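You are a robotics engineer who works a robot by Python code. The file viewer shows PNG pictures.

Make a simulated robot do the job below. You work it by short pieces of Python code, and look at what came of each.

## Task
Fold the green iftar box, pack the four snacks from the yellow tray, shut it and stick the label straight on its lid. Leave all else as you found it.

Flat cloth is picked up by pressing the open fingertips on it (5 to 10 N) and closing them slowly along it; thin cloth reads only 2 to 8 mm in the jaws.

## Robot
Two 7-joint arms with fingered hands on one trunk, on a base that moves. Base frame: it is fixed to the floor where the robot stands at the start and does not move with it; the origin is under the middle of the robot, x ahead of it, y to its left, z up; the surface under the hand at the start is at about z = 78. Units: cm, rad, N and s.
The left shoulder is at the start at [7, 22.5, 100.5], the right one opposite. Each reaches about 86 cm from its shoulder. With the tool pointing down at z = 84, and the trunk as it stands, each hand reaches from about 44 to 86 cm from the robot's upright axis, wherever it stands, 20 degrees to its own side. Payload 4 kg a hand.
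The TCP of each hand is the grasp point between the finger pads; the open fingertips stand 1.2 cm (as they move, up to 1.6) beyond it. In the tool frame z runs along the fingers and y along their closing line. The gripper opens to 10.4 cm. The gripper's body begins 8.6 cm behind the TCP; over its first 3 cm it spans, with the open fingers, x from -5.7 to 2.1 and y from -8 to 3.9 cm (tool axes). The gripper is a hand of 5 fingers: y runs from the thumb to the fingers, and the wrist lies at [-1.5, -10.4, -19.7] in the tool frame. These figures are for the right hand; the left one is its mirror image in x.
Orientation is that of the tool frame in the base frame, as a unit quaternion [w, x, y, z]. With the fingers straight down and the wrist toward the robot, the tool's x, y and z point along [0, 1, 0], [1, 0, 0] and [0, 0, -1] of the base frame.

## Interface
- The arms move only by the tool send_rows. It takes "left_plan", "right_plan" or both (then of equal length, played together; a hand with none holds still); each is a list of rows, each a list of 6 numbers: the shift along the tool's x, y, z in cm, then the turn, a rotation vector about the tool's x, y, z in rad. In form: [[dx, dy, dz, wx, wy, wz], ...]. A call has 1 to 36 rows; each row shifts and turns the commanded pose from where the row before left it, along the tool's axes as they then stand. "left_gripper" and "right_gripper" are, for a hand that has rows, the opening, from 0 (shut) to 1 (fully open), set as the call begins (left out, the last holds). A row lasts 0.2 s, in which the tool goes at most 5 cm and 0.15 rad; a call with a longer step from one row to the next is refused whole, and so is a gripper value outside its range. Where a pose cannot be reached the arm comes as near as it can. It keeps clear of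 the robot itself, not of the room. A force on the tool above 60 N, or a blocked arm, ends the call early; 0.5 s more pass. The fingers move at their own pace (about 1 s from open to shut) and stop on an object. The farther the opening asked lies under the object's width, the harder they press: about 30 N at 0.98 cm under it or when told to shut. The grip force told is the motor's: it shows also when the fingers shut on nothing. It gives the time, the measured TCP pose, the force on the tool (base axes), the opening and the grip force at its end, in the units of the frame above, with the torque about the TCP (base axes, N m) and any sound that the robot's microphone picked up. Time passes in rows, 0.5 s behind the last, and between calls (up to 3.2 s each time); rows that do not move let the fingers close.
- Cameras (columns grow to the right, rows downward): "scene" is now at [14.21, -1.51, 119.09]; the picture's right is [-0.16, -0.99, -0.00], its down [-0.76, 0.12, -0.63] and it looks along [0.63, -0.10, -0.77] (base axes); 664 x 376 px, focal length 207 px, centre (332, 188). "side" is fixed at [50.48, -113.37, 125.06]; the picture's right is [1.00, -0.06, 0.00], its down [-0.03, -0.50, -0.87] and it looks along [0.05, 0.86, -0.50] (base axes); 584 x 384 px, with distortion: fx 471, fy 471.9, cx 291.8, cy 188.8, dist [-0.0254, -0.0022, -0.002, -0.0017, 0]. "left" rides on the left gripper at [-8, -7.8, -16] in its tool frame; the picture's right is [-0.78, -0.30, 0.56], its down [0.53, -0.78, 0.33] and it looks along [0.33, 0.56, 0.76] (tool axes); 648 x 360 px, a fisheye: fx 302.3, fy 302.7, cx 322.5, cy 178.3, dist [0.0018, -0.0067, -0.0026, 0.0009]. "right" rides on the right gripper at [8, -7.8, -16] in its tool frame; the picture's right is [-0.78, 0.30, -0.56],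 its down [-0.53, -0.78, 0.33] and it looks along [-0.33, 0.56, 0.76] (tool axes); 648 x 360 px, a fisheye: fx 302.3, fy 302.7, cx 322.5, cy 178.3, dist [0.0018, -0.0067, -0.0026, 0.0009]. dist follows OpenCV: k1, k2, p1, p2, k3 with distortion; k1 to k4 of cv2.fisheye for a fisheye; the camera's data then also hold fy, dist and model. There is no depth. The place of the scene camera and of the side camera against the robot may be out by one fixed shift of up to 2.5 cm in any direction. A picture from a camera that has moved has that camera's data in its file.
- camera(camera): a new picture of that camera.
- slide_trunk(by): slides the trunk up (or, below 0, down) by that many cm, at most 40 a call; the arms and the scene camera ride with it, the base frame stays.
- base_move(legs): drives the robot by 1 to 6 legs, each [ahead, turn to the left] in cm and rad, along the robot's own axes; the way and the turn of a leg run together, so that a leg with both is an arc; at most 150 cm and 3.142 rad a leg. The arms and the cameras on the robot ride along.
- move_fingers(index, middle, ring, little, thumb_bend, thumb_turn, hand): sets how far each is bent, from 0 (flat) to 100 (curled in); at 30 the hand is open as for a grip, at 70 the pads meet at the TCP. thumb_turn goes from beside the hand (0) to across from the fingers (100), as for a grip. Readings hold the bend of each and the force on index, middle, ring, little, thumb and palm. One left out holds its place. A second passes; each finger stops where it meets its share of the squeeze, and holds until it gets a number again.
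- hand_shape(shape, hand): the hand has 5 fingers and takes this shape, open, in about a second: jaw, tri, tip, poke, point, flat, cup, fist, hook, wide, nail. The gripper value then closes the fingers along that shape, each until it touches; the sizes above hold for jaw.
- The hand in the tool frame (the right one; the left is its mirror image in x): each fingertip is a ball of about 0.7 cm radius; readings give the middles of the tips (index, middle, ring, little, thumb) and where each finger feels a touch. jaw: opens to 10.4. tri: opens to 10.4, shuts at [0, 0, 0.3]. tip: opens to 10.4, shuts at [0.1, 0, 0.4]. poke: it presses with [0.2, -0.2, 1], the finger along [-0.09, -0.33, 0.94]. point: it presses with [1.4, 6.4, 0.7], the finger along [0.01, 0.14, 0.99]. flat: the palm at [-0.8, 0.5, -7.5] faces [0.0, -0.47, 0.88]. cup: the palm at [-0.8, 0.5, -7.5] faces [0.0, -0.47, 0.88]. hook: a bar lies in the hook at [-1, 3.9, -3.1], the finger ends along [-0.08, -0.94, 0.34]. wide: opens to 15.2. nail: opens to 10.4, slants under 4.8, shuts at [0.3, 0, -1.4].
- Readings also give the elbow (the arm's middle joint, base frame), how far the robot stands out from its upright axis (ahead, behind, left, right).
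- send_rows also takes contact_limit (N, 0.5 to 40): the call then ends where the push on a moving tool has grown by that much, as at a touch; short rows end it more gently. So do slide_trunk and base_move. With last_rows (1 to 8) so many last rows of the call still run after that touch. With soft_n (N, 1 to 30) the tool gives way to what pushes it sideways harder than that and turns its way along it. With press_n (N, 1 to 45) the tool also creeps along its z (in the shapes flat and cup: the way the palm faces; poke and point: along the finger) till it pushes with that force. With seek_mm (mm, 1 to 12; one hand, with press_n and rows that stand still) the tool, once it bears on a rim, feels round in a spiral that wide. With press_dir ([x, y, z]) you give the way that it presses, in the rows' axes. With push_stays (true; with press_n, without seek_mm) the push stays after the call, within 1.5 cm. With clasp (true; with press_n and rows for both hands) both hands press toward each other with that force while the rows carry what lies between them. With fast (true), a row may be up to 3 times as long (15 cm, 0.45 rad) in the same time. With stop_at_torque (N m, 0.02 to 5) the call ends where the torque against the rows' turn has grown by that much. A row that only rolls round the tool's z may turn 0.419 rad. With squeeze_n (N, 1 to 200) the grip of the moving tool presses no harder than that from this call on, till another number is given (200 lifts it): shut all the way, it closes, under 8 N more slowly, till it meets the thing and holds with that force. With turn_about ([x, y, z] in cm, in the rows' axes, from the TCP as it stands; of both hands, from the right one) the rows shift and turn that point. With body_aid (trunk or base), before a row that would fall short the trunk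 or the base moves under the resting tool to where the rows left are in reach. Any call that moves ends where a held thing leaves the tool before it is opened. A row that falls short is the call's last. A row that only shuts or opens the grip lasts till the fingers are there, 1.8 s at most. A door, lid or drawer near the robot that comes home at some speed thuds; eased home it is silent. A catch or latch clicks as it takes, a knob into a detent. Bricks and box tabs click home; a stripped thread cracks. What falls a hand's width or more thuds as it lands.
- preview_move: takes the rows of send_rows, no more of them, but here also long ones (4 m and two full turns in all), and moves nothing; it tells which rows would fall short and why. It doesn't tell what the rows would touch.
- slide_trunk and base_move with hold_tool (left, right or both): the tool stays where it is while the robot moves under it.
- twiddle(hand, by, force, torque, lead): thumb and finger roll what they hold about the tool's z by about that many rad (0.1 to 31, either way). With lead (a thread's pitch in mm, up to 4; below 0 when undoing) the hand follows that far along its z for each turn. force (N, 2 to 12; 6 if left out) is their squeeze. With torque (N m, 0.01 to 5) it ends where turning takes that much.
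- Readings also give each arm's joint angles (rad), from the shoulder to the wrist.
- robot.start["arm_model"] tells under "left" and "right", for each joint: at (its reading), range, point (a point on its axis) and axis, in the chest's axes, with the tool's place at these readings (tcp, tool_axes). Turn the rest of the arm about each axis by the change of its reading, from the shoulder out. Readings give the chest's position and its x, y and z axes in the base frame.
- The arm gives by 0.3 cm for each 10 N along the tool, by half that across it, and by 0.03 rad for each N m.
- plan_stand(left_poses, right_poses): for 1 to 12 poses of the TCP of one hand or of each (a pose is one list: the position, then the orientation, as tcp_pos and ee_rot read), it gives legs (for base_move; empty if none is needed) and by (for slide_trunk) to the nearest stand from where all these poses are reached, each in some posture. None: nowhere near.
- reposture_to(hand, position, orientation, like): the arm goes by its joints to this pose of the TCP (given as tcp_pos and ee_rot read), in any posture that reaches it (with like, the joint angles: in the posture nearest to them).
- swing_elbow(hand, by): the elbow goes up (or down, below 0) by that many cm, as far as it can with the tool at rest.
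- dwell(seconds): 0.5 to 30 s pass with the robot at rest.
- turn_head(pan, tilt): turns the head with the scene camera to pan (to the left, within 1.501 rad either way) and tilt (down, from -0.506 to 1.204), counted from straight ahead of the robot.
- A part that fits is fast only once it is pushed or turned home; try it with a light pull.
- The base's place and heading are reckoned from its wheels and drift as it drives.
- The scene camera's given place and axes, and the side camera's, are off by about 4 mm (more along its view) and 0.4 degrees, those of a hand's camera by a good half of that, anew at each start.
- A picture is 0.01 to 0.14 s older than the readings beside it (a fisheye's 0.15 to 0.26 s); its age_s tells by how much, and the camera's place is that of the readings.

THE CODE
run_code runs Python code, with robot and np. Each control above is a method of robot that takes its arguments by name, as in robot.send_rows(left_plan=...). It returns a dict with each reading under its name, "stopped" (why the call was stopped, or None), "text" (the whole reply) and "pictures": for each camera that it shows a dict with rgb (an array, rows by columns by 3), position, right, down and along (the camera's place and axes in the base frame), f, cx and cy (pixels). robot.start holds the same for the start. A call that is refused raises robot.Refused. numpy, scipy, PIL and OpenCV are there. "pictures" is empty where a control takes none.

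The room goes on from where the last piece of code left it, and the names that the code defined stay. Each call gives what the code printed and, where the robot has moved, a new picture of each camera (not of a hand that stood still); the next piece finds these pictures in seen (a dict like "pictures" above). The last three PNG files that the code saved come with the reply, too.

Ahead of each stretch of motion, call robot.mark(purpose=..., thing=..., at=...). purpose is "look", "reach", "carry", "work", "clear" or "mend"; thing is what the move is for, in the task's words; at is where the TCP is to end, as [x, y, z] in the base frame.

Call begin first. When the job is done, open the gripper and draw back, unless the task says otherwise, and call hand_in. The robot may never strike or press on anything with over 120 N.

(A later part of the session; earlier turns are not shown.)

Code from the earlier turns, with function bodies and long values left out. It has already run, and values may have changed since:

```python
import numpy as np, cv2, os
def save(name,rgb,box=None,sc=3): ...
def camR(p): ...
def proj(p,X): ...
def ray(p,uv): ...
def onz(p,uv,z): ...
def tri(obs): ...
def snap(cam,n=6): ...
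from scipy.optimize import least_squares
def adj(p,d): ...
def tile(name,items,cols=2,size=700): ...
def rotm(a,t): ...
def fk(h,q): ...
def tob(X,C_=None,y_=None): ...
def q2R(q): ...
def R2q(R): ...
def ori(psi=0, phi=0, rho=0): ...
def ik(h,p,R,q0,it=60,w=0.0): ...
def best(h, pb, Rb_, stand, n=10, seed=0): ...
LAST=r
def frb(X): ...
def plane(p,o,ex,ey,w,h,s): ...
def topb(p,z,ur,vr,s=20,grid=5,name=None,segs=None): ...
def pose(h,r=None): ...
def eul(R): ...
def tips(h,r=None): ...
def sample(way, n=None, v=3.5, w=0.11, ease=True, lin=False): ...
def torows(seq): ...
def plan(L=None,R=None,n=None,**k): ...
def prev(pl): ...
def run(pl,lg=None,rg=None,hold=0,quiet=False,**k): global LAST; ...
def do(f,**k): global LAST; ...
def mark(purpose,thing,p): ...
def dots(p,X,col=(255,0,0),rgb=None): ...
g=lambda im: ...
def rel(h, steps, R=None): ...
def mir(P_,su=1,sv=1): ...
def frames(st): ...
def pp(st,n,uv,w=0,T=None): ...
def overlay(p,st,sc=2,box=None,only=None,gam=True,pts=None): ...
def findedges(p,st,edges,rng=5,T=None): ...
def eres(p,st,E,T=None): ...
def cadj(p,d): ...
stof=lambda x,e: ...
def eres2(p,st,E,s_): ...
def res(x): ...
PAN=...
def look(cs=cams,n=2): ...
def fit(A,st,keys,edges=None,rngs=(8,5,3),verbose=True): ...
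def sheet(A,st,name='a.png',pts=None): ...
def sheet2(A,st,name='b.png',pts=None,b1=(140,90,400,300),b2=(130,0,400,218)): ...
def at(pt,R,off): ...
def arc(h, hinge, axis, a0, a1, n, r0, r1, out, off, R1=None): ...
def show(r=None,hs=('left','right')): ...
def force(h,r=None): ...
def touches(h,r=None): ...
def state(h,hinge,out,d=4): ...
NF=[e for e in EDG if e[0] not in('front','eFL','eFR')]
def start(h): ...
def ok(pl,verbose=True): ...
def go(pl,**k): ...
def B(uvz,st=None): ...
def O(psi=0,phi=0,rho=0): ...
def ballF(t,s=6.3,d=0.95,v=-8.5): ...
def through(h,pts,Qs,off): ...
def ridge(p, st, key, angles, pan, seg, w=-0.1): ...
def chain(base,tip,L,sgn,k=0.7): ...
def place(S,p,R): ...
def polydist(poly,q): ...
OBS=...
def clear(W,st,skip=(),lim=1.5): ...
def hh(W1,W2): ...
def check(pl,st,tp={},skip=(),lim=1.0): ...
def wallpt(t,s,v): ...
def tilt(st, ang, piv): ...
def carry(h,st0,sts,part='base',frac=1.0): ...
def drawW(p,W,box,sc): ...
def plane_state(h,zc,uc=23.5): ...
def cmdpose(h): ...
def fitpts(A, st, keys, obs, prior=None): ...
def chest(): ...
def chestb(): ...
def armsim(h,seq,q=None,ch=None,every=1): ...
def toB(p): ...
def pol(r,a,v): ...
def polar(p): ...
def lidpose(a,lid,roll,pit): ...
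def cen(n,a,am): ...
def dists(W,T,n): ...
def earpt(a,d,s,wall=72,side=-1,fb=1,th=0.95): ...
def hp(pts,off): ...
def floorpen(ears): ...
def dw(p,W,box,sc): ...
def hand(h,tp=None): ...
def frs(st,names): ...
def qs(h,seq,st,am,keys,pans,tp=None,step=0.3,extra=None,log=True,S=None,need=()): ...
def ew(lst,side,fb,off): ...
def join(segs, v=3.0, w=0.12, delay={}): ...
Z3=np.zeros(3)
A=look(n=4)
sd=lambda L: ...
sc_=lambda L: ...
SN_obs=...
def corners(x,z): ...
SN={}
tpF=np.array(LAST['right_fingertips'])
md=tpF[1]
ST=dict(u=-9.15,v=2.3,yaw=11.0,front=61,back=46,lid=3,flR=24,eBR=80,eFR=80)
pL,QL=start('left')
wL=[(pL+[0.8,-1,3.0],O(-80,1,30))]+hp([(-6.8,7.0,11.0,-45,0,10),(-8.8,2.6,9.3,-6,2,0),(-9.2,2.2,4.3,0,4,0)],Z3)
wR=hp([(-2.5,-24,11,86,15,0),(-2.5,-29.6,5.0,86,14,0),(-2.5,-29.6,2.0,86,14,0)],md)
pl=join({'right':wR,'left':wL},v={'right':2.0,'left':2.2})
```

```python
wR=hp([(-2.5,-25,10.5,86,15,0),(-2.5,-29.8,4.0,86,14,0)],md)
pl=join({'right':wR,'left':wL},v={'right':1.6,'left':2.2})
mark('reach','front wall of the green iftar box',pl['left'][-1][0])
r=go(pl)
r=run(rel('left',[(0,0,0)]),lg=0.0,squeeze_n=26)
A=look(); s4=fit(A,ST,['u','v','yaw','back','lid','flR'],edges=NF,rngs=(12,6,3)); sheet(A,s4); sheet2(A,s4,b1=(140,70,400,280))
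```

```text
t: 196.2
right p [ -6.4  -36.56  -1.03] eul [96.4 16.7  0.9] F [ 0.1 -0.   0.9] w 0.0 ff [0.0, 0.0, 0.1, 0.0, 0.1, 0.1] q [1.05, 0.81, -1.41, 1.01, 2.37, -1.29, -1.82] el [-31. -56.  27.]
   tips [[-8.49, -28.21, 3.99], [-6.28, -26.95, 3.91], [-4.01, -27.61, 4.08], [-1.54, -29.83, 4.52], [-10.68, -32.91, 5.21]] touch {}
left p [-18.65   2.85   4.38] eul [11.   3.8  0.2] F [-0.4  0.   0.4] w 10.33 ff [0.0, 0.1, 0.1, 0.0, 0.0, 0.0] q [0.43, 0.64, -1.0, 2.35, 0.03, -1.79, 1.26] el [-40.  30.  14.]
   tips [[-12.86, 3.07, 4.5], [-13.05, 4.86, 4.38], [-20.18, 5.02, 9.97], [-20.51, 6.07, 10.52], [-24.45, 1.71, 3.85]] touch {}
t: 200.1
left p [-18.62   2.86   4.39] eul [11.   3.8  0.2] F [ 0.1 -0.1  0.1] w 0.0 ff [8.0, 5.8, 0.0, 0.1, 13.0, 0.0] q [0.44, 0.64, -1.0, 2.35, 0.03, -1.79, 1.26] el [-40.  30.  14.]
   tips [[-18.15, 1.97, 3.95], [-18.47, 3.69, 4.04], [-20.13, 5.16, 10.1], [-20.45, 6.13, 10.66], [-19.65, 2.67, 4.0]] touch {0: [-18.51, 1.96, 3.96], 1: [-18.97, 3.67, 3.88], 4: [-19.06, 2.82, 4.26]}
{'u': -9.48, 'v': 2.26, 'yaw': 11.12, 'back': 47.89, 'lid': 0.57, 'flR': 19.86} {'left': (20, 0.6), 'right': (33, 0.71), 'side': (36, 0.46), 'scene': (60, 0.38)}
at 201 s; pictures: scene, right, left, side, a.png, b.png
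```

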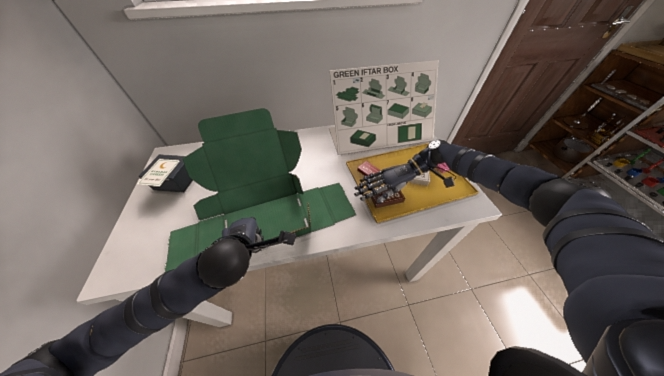

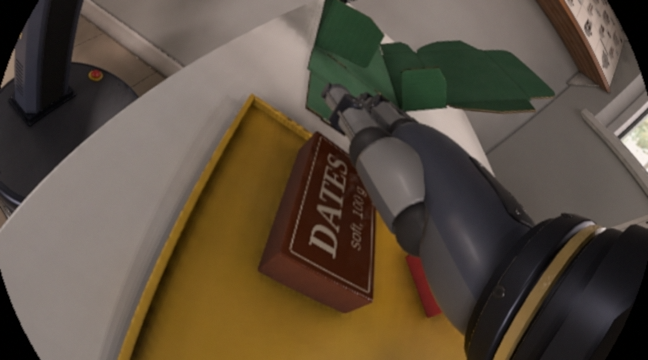

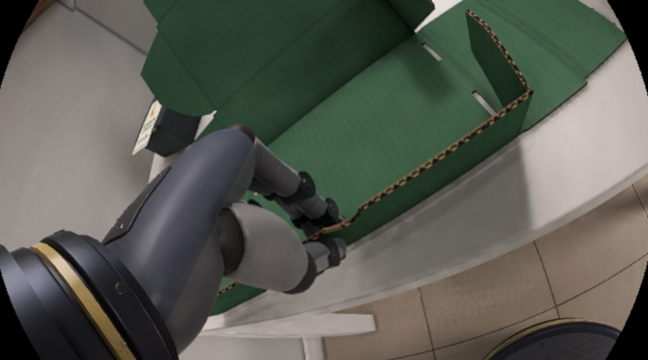

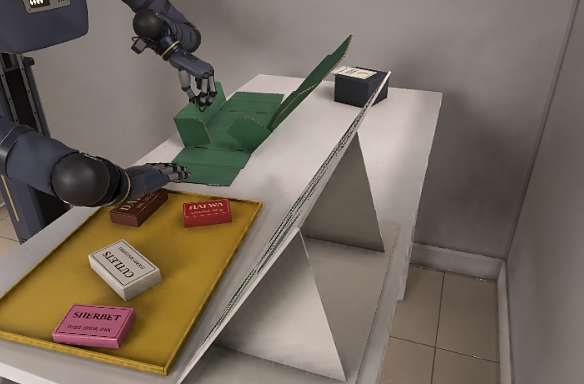

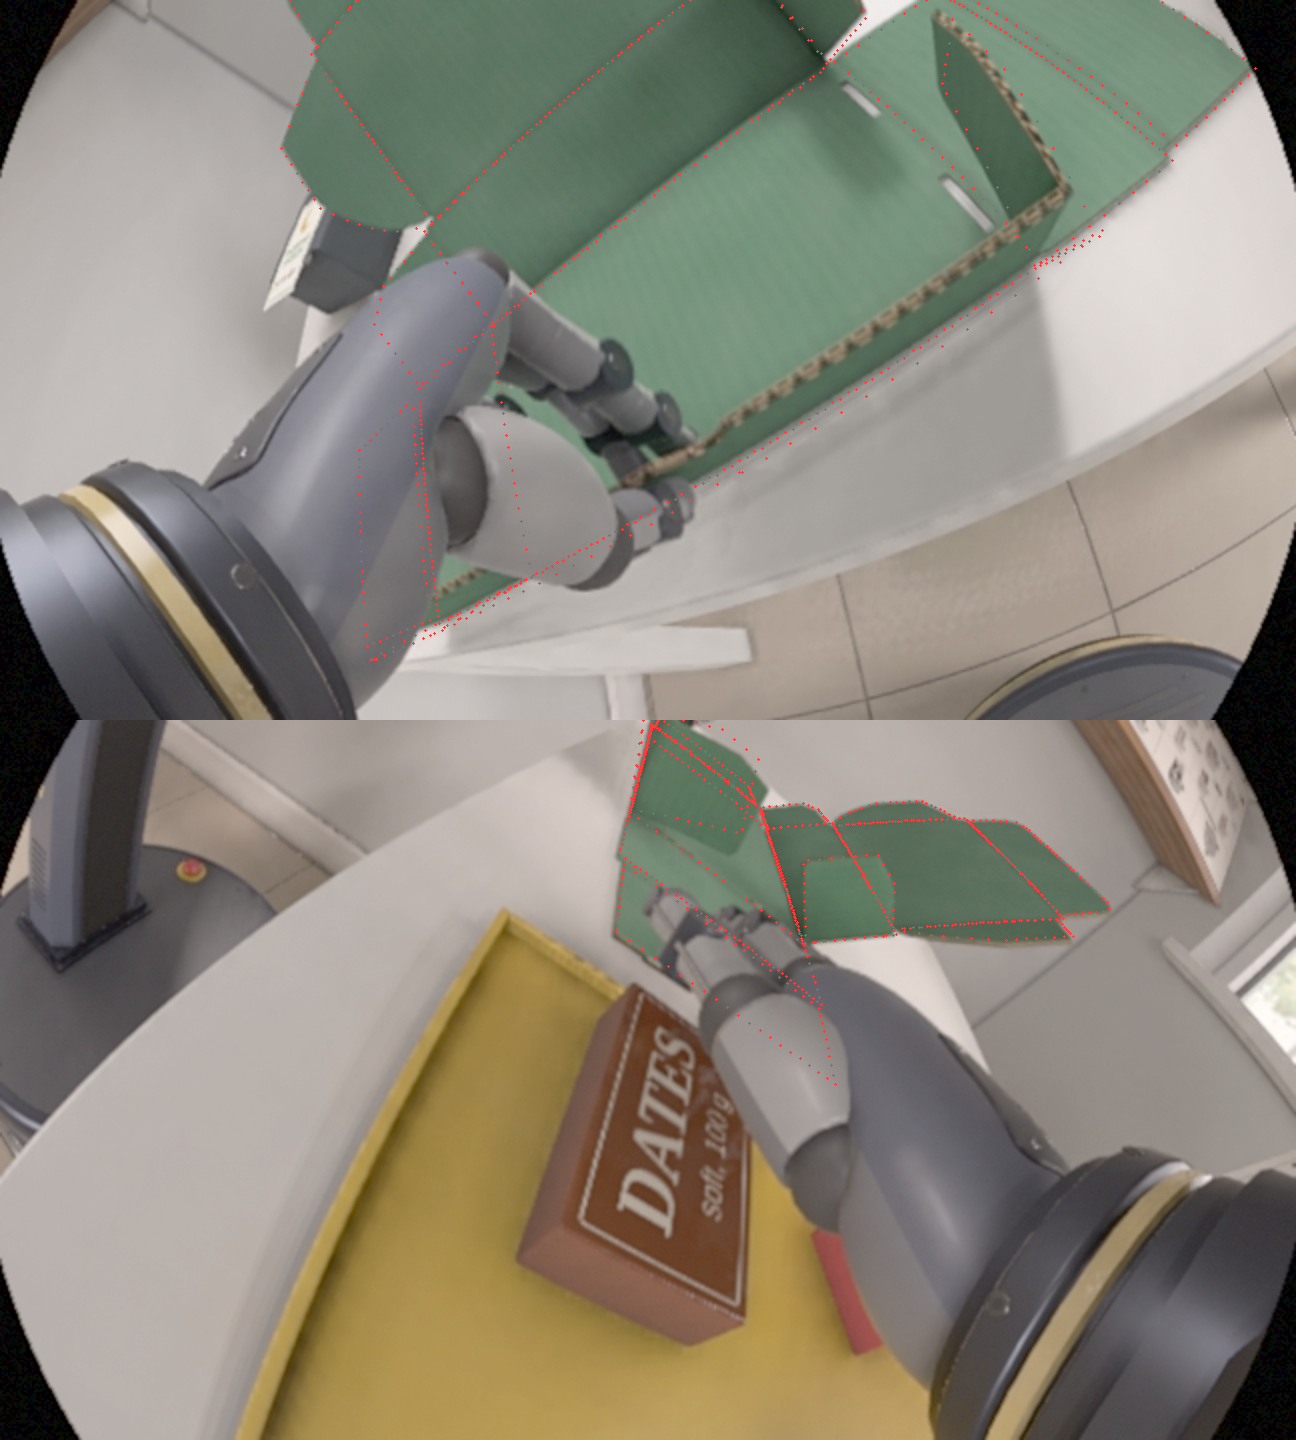

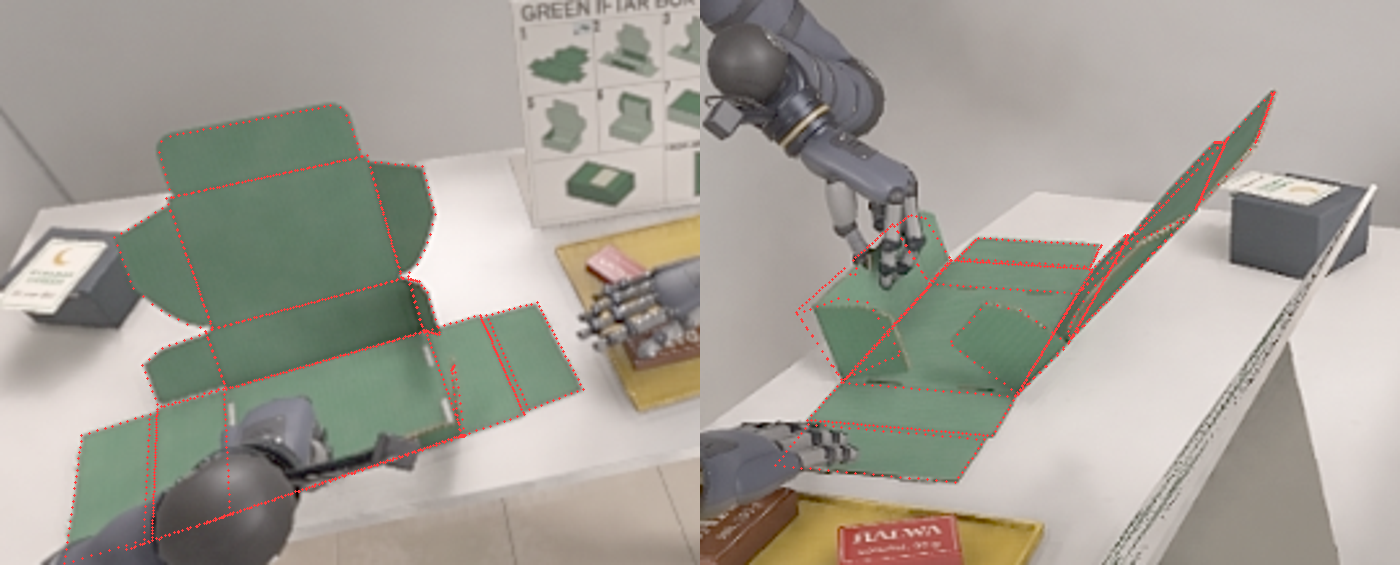

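```python
ST=dict(u=-9.45,v=2.27,yaw=11.1,front=72,back=47,lid=1,flR=22,eBR=80,eFR=80)
pL,QL=start('left'); print(toB(pL),eul(QL))
ST2=dict(ST,u=-8.6,v=5.4)
QL1=O(0,-1,0); QL2=O(0,-7,0)
pl=plan(L=[(B([-8.5,3.2,7.2]),QL1),(B([-6.9,2.2,9.9],ST2),QL2)],v=1.3)
armsim('left',pl['left'],every=3)
mark('carry','green iftar box',pl['left'][-1][0])
r=go(pl)
A=look(); s4=fit(A,dict(tilt(ST2,20,7.96),front=72),['u','v','yaw','z','rx','ry','back','lid','flR'],edges=NF,rngs=(14,8,5,3)); sheet(A,s4); sheet2(A,s4,b1=(140,70,400,280))
```

```text
[-8.89598281  2.18773586  4.3       ] [11.  4.  0.]
0 [0.43, 0.64, -1.0, 2.35, 0.02, -1.78, 1.27] err 0.0 sw 28.4 el [-40.  30.  14.] wr [-30.   2.  23.]
3 [0.49, 0.64, -0.89, 2.38, 0.23, -1.87, 1.22] err 0.0 sw 27.7 el [-38.  30.  15.] wr [-29.   3.  27.]
6 [0.56, 0.65, -0.76, 2.32, 0.44, -1.91, 1.15] err 0.0 sw 29.3 el [-37.  31.  16.] wr [-25.   6.  30.]
7 [0.58, 0.66, -0.73, 2.29, 0.48, -1.9, 1.13] err 0.0 sw 30.1 el [-36.  31.  17.] wr [-24.   6.  31.]
t: 202.3
left p [-15.9    6.26   9.9 ] eul [10.9 -7.4 -0. ] F [-0.1  0.5  0. ] w 0.0 ff [12.2, 13.4, 0.1, 0.0, 25.9, 0.0] q [0.58, 0.67, -0.73, 2.29, 0.5, -1.9, 1.13] el [-37.  31.  17.]
   tips [[-15.64, 5.37, 9.47], [-15.77, 7.19, 9.46], [-16.05, 8.75, 16.5], [-16.15, 10.02, 17.02], [-16.78, 6.05, 9.81]] touch {0: [-15.93, 5.25, 9.5], 1: [-16.26, 7.13, 9.5], 4: [-16.3, 6.09, 9.74]}
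{'u': -9.09, 'v': 4.68, 'yaw': 6.12, 'z': 2.78, 'rx': 0.09, 'ry': 19.47, 'back': 43.74, 'lid': 6.07, 'flR': 21.41} {'left': (13, 0.35), 'right': (21, 0.67), 'side': (39, 0.77), 'scene': (33, 0.28)}
at 202 s; pictures: scene, left, side, a.png, b.png
```

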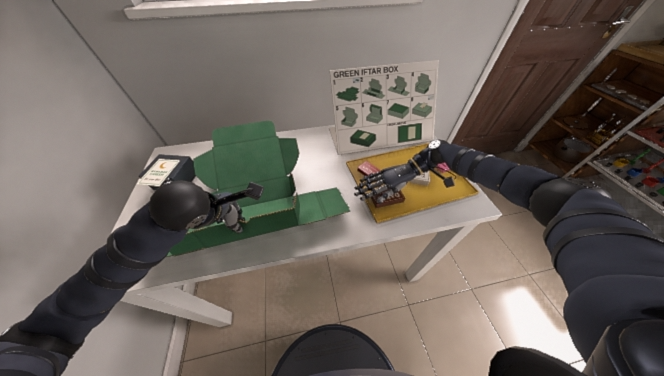

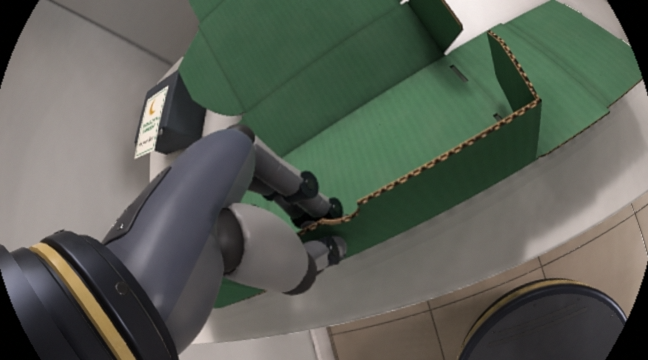

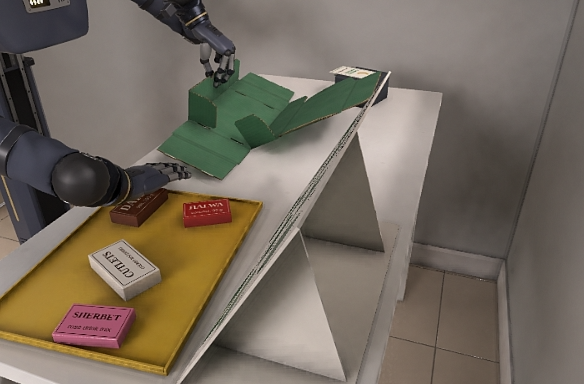

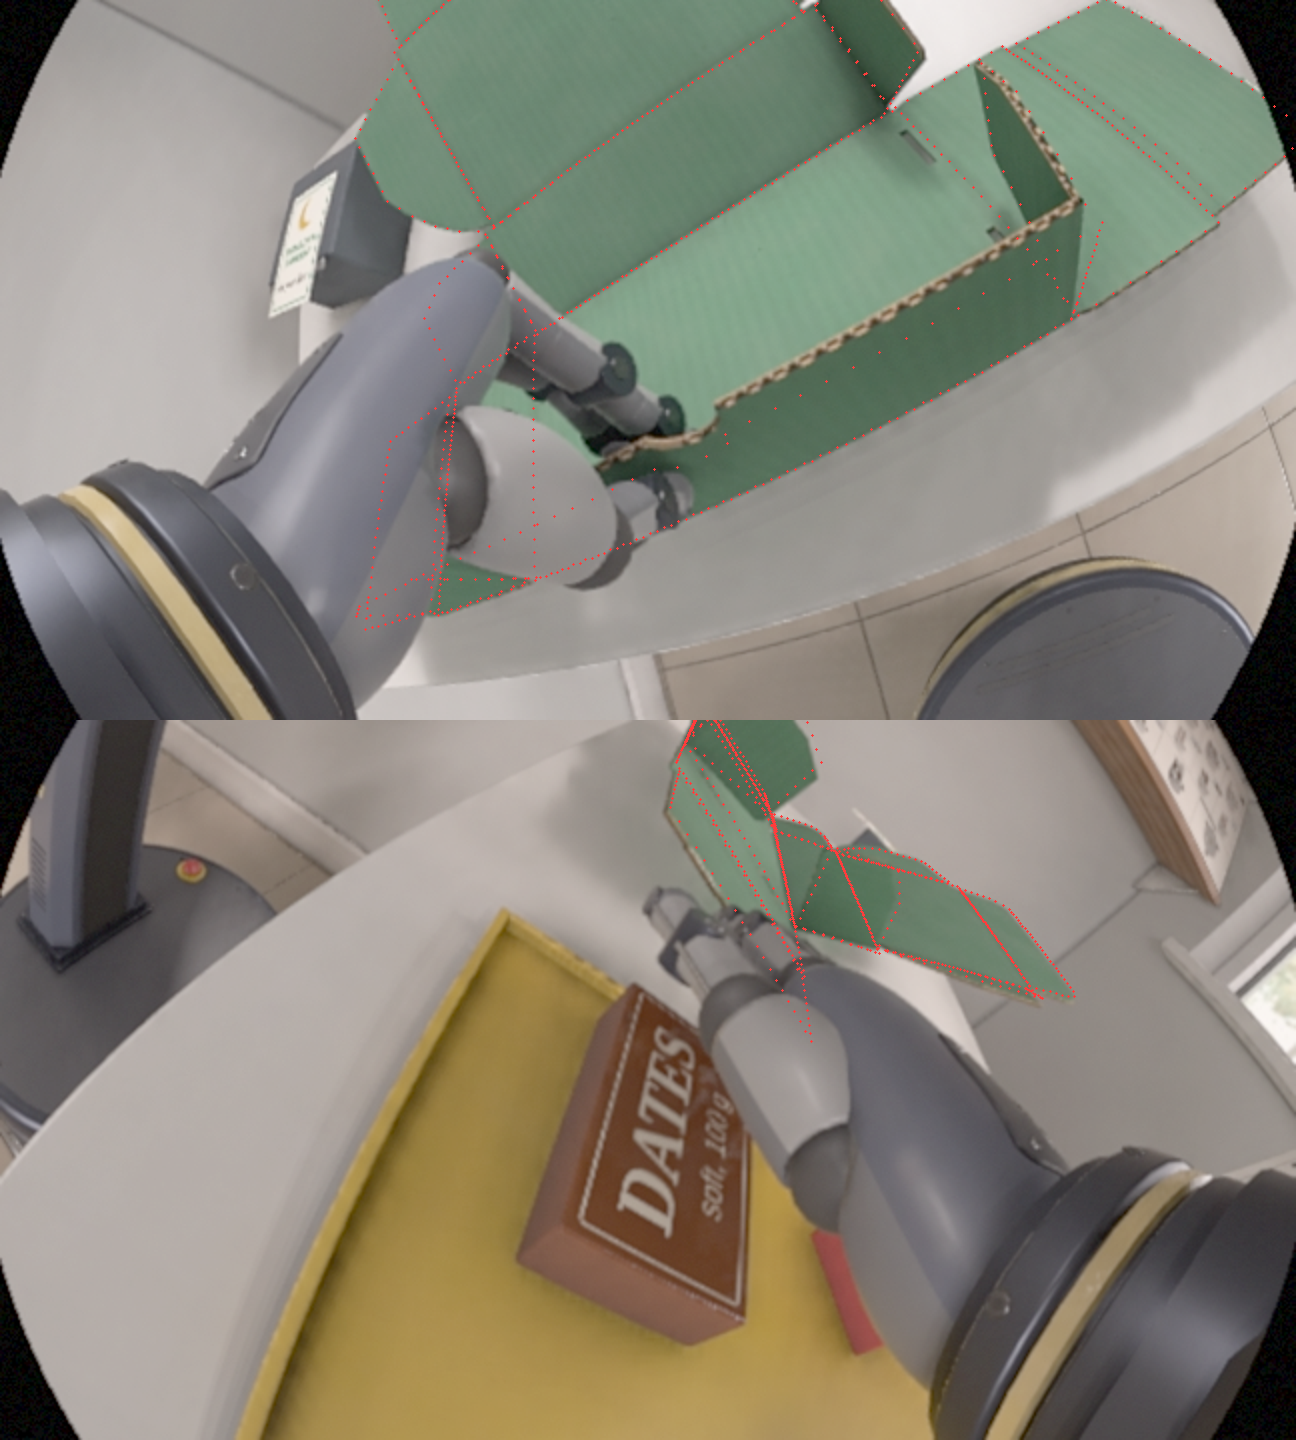

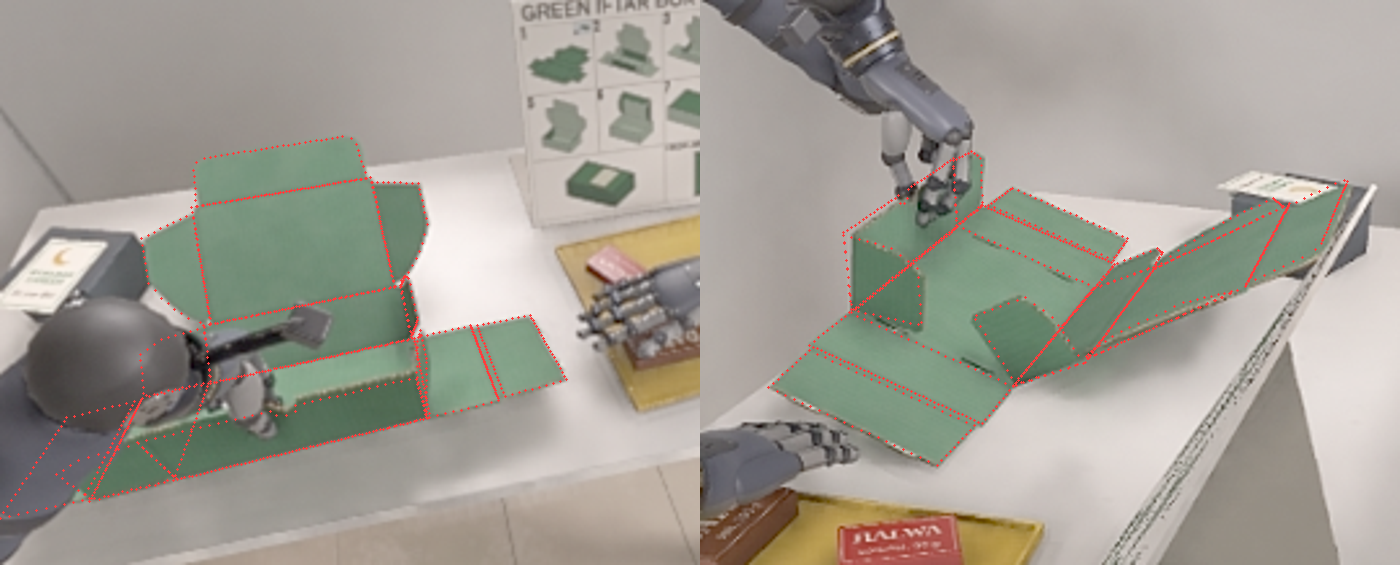

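```python
ST=dict(u=-9.3,v=4.65,yaw=6.3,front=88,back=45,lid=4,flR=22,eBR=80,eFR=80)
wR=hp([(-3.6,-30.3,2.0,88,13,0),(-3.6,-27.6,1.1,88,14,0),(-3.6,-24.3,1.0,88,14,0)],md)
pL,QL=start('left'); vL=toB(pL)[1]; print(toB(pL))
wL=hp([(-7.5,vL,7.2,2,-4,0),(-8.0,vL,4.35,1,-3,0)],Z3)
pl=join({'right':wR,'left':wL},v={'right':1.5,'left':1.3},delay={'left':6})
check({'right':pl['right'][:8]},s4,lim=0.8); print(len(pl['left']))
mark('reach','right side wall of the green iftar box',pl['right'][-1][0])
r=go(pl)
A=look(); s4=fit(A,dict(ST,outR=12),['u','v','yaw','z','rx','ry','back','lid','outR'],edges=NF,rngs=(10,6,3)); sheet(A,s4); sheet2(A,s4,b1=(140,70,400,280))
```

```text
[-6.28181858  2.28356387  9.9       ]
7 {'r': {'inR': (0.2, 'ring')}} 
13
t: 205.1
right p [-11.08 -28.75  -3.76] eul [93.7 16.2  0.5] F [-0.2  0.1 -0.3] w 0.0 ff [0.0, 0.7, 0.0, 0.0, 0.0, 0.0] q [0.96, 0.86, -1.44, 1.36, 2.3, -0.96, -1.64] el [-33. -57.  25.]
   tips [[-12.8, -20.26, 1.17], [-10.51, -19.06, 1.02], [-8.33, -19.92, 1.24], [-5.94, -22.21, 1.76], [-15.22, -24.84, 2.41]] touch {1: [-10.42, -22.7, 4.04]}
left p [-17.56   6.01   4.41] eul [ 7.  -3.3 -0.2] F [ 0.4 -0.1  3.9] w 0.0 ff [13.7, 12.0, 0.0, 0.0, 25.1, 0.1] q [0.42, 0.74, -0.83, 2.32, 0.3, -1.69, 1.13] el [-41.  33.  16.]
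   tips [[-17.2, 5.22, 3.96], [-17.36, 6.9, 4.1], [-17.94, 8.38, 10.88], [-18.07, 9.73, 11.53], [-18.44, 5.86, 4.25]] touch {0: [-17.55, 5.23, 3.99], 1: [-17.76, 6.82, 4.0], 4: [-17.9, 5.97, 4.3]}
{'u': -9.73, 'v': 4.58, 'yaw': 6.79, 'z': 0.12, 'rx': 0.06, 'ry': 0.29, 'back': 45.81, 'lid': 3.15, 'outR': 15.32} {'left': (17, 0.66), 'right': (25, 0.58), 'side': (27, 0.71), 'scene': (49, 0.69)}
at 205 s; pictures: scene, right, left, side, a.png, b.png
```

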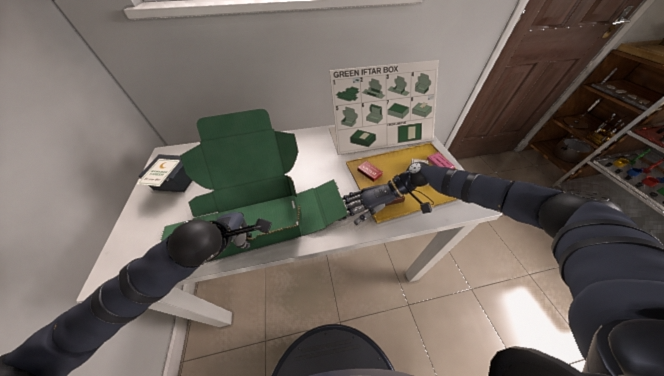

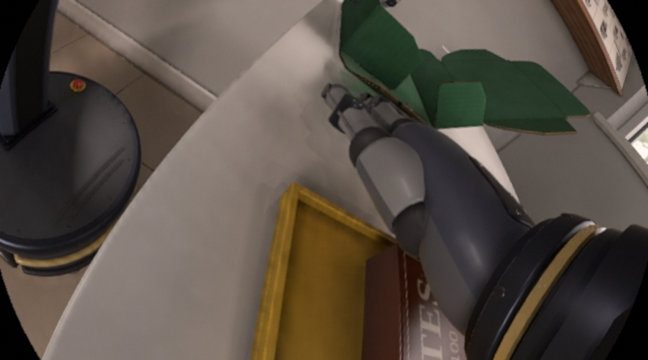

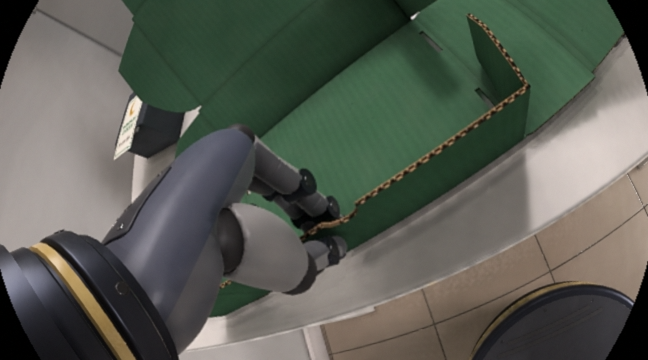

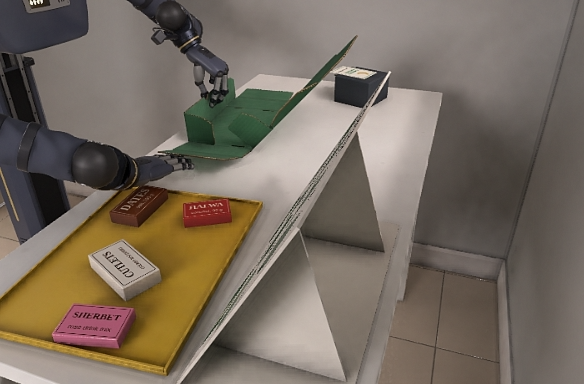

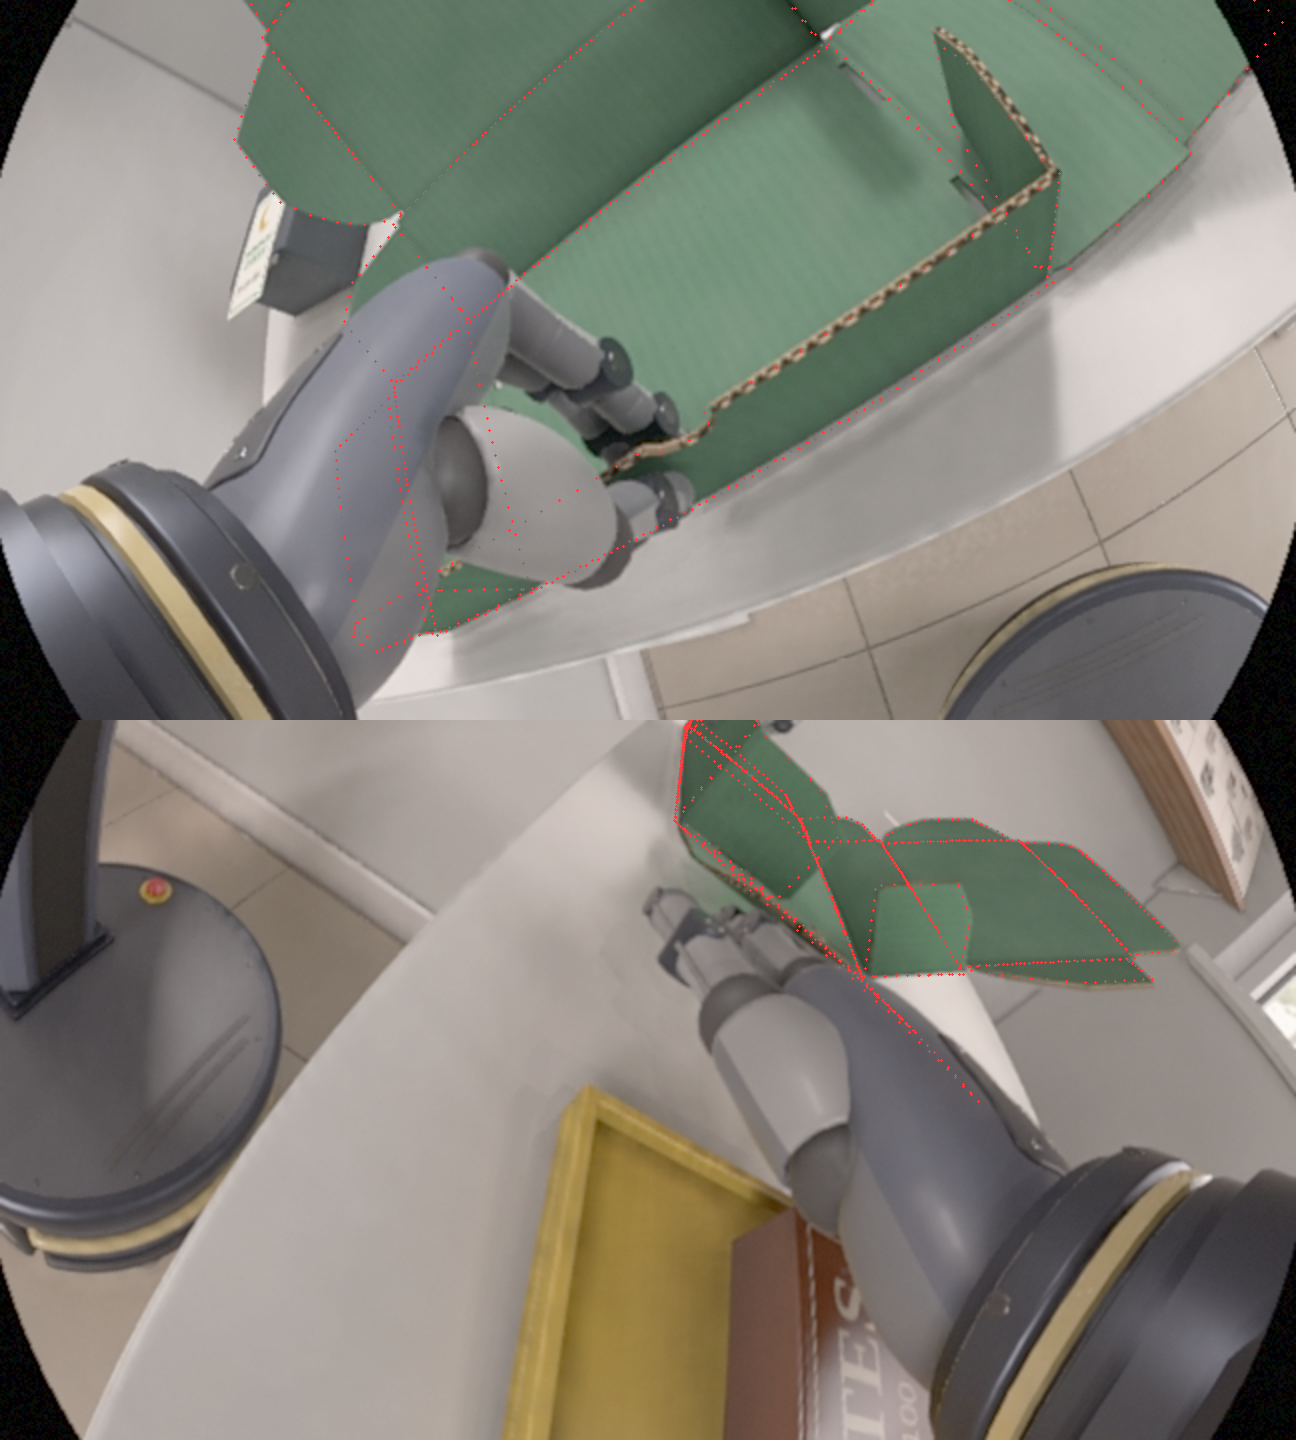

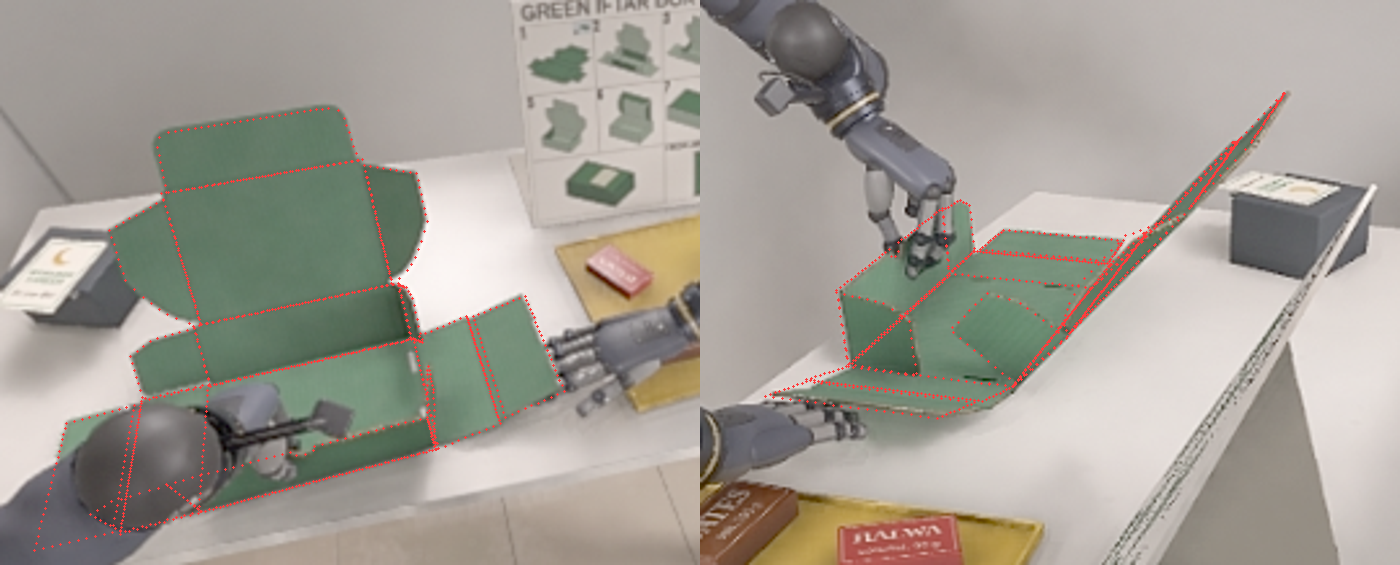

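```python
ST=dict(u=-9.68,v=4.6,yaw=6.7,front=88,back=46,lid=3,flR=22,eBR=82,eFR=82,outR=14,topR=1,inR=1)
EP={n:np.array(PAN[n][2])[1:5] for n in ['eFR','eBR','eFL','eBL']}
def earpen(side,ears):
    # ears' outline points against the outer wall (signed) and the floor
    o='out'+side
    def f(s_,T):
        e=0
        for n in ears:
            P=np.array(PAN[n][2]); P=np.vstack([P,(P[3]+P[2])/2,P[5]*0.7+P[4]*0.3,P[5]*0.93+P[4]*0.07]); X=pp(s_,n,P,w=-0.11,T=T); q=(X-T[o][1])@T[o][0]
            ins=(np.abs(q[:,0])<7.96)&(np.abs(q[:,1])<19.66)&(np.abs(q[:,1])>12.5); e+=40*np.sum(np.clip(q[ins,2]-0.11,None,0)**2)
            e+=40*np.sum(np.clip(X[1:3,2]-0.06,None,0)**2)
        return e
    return f
def sp(r,a,u,side=-1,c=(12.33,-0.15)): return (u,side*(c[0]+r*np.cos(np.radians(a))),c[1]+r*np.sin(np.radians(a)))
print(toB(tips('right')).round(1))
w1=hp([sp(12,20,-3.0)+(88,15,0),sp(12,42,-2.2)+(89,16,0),sp(12.2,66,-1.6)+(90,17,0),sp(12.6,88,-1.3)+(90,17,0),(-1.3,-9.3,11.9,90,14,0)],md)
pl1=plan(R=w1,v=1.8)
o4,am4=qs('right',pl1['right'],ST,{'eFR':150,'eBR':150,'outR':15},['outR','topR','inR','eFR','eBR'],['outR','topR','inR'],tp=tpF,extra=earpen('R',['eFR','eBR']),need=['eFR','eBR'])
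print(hh(place(hand('right',tpF),*pl1['right'][-1]),place(hand('left'),*pose('left')))); print(ok(pl1))
```

```text
[[ -6.  -24.3   1.2]
 [ -3.6 -23.4   1. ]
 [ -1.5 -24.5   1.2]
 [  0.6 -27.1   1.8]
 [ -8.9 -28.6   2.4]]
1 {'outR': 13, 'topR': 5, 'inR': 5, 'eFR': 80, 'eBR': 81} [('inR', 'index', (-5.6, -27.8))] {}
2 {'outR': 17, 'topR': 6, 'inR': 6, 'eFR': 81, 'eBR': 78} [('inR', 'index', (-5.4, -27.1))] {}
3 {'outR': 24, 'topR': 5, 'inR': 4, 'eFR': 83, 'eBR': 78} [('inR', 'middle', (-2.9, -24.3))] {}
4 {'outR': 31, 'topR': 5, 'inR': 4, 'eFR': 85, 'eBR': 79} [('inR', 'middle', (-2.6, -24.2))] {}
5 {'outR': 39, 'topR': 5, 'inR': 4, 'eFR': 86, 'eBR': 80} [('inR', 'middle', (-2.3, -24.2))] {}
6 {'outR': 47, 'topR': 5, 'inR': 4, 'eFR': 87, 'eBR': 79} [('inR', 'middle', (-2.1, -24.3))] {}
7 {'outR': 56, 'topR': 5, 'inR': 4, 'eFR': 87, 'eBR': 79} [('inR', 'middle', (-1.8, -24.3))] {}
8 {'outR': 65, 'topR': 5, 'inR': 4, 'eFR': 88, 'eBR': 81} [('inR', 'middle', (-1.6, -24.4))] {}
9 {'outR': 72, 'topR': 5, 'inR': 4, 'eFR': 89, 'eBR': 80} [('inR', 'middle', (-1.5, -24.5))] {}
10 {'outR': 80, 'topR': 5, 'inR': 4, 'eFR': 89, 'eBR': 83} [('inR', 'middle', (-1.4, -24.7))] {}
11 {'outR': 87, 'topR': 5, 'inR': 4, 'eFR': 89, 'eBR': 87} [('inR', 'middle', (-1.3, -24.9))] {}
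12 {'outR': 90, 'topR': 9, 'inR': 8, 'eFR': 90, 'eBR': 90} [('inR', 'middle', (-1.3, -24.7))] {}
13 {'outR': 91, 'topR': 21, 'inR': 10, 'eFR': 92, 'eBR': 90} [('inR', 'middle', (-1.3, -24.8))] {}
14 {'outR': 90, 'topR': 31, 'inR': 10, 'eFR': 91, 'eBR': 90} [('inR', 'middle', (-1.3, -25.2))] {}
(9.4, 'middle', 'index')
True
at 205 s; pictures: scene, side
```

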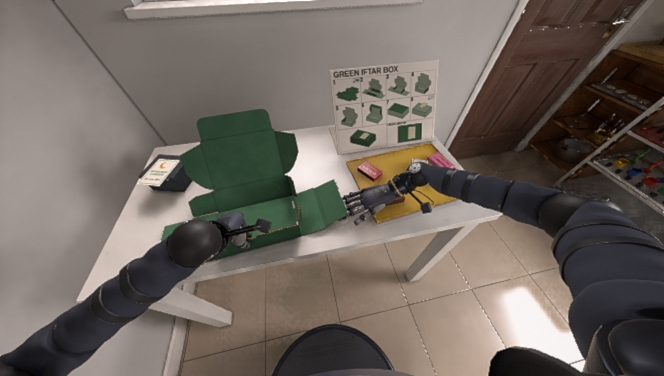

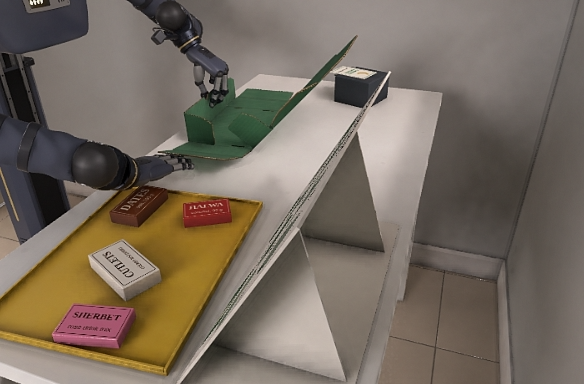

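```python
mark('work','right side wall of the green iftar box',pl1['right'][-1][0])
QL=pose('left')[1]
r=run(rel('left',[(0,0,0)]*4),press_n=11,press_dir=list(QL.T@np.array([0,0,-1.])),push_stays=True)
r=go(pl1); show(hs=('left',))
A=look(); s4=fit(A,o4[-1],['u','v','yaw','back','lid'],edges=NF,rngs=(8,5,3)); sheet(A,s4); sheet2(A,s4,b1=(140,70,400,280))
```

```text
t: 206.0
left p [-17.47   6.07   4.41] eul [ 7.1 -3.1 -0.3] F [ 0.5 -0.4  9.4] w 0.0 ff [14.6, 11.7, 0.0, 0.0, 25.9, 0.1] q [0.42, 0.74, -0.83, 2.32, 0.3, -1.68, 1.13] el [-41.  33.  16.]
   tips [[-17.08, 5.19, 4.0], [-17.27, 6.96, 4.1], [-17.87, 8.46, 10.87], [-18.02, 9.8, 11.52], [-18.35, 5.92, 4.25]] touch {0: [-17.46, 5.19, 4.03], 1: [-17.84, 6.93, 4.09], 4: [-17.98, 5.97, 4.16]}
t: 209.3
right p [-10.19 -14.13   8.02] eul [96.2 17.   0.8] F [-0.5 -1.1  0.3] w 0.0 ff [0.0, 1.8, 0.1, 0.0, 0.0, 0.1] q [1.24, 0.67, -1.53, 1.56, 2.18, -0.85, -1.18] el [-27. -52.  29.]
   tips [[-12.25, -5.79, 13.08], [-10.09, -4.42, 12.94], [-7.8, -5.27, 13.13], [-5.31, -7.46, 13.61], [-14.46, -10.49, 14.27]] touch {1: [-10.23, -3.96, 12.71]}
t: 209.3
left p [-17.62   5.93   4.36] eul [ 7.1 -3.1 -0.3] F [-1.1  2.   9.9] w 0.0 ff [14.4, 11.8, 0.0, 0.0, 26.0, 0.0] q [0.42, 0.74, -0.83, 2.32, 0.3, -1.68, 1.14] el [-41.  33.  16.]
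   tips [[-17.39, 5.18, 4.0], [-17.57, 6.83, 4.08], [-18.03, 8.32, 10.82], [-18.17, 9.66, 11.47], [-18.61, 5.8, 4.2]] touch {0: [-17.82, 5.11, 3.92], 1: [-17.86, 6.82, 4.04], 4: [-18.13, 5.89, 4.2]}
{'u': -9.47, 'v': 4.43, 'yaw': 7.76, 'back': 46.96, 'lid': 1.25} {'left': (15, 0.33), 'right': (12, 0.69), 'side': (24, 0.73), 'scene': (30, 0.77)}
at 209 s; pictures: scene, right, side, a.png, b.png
```

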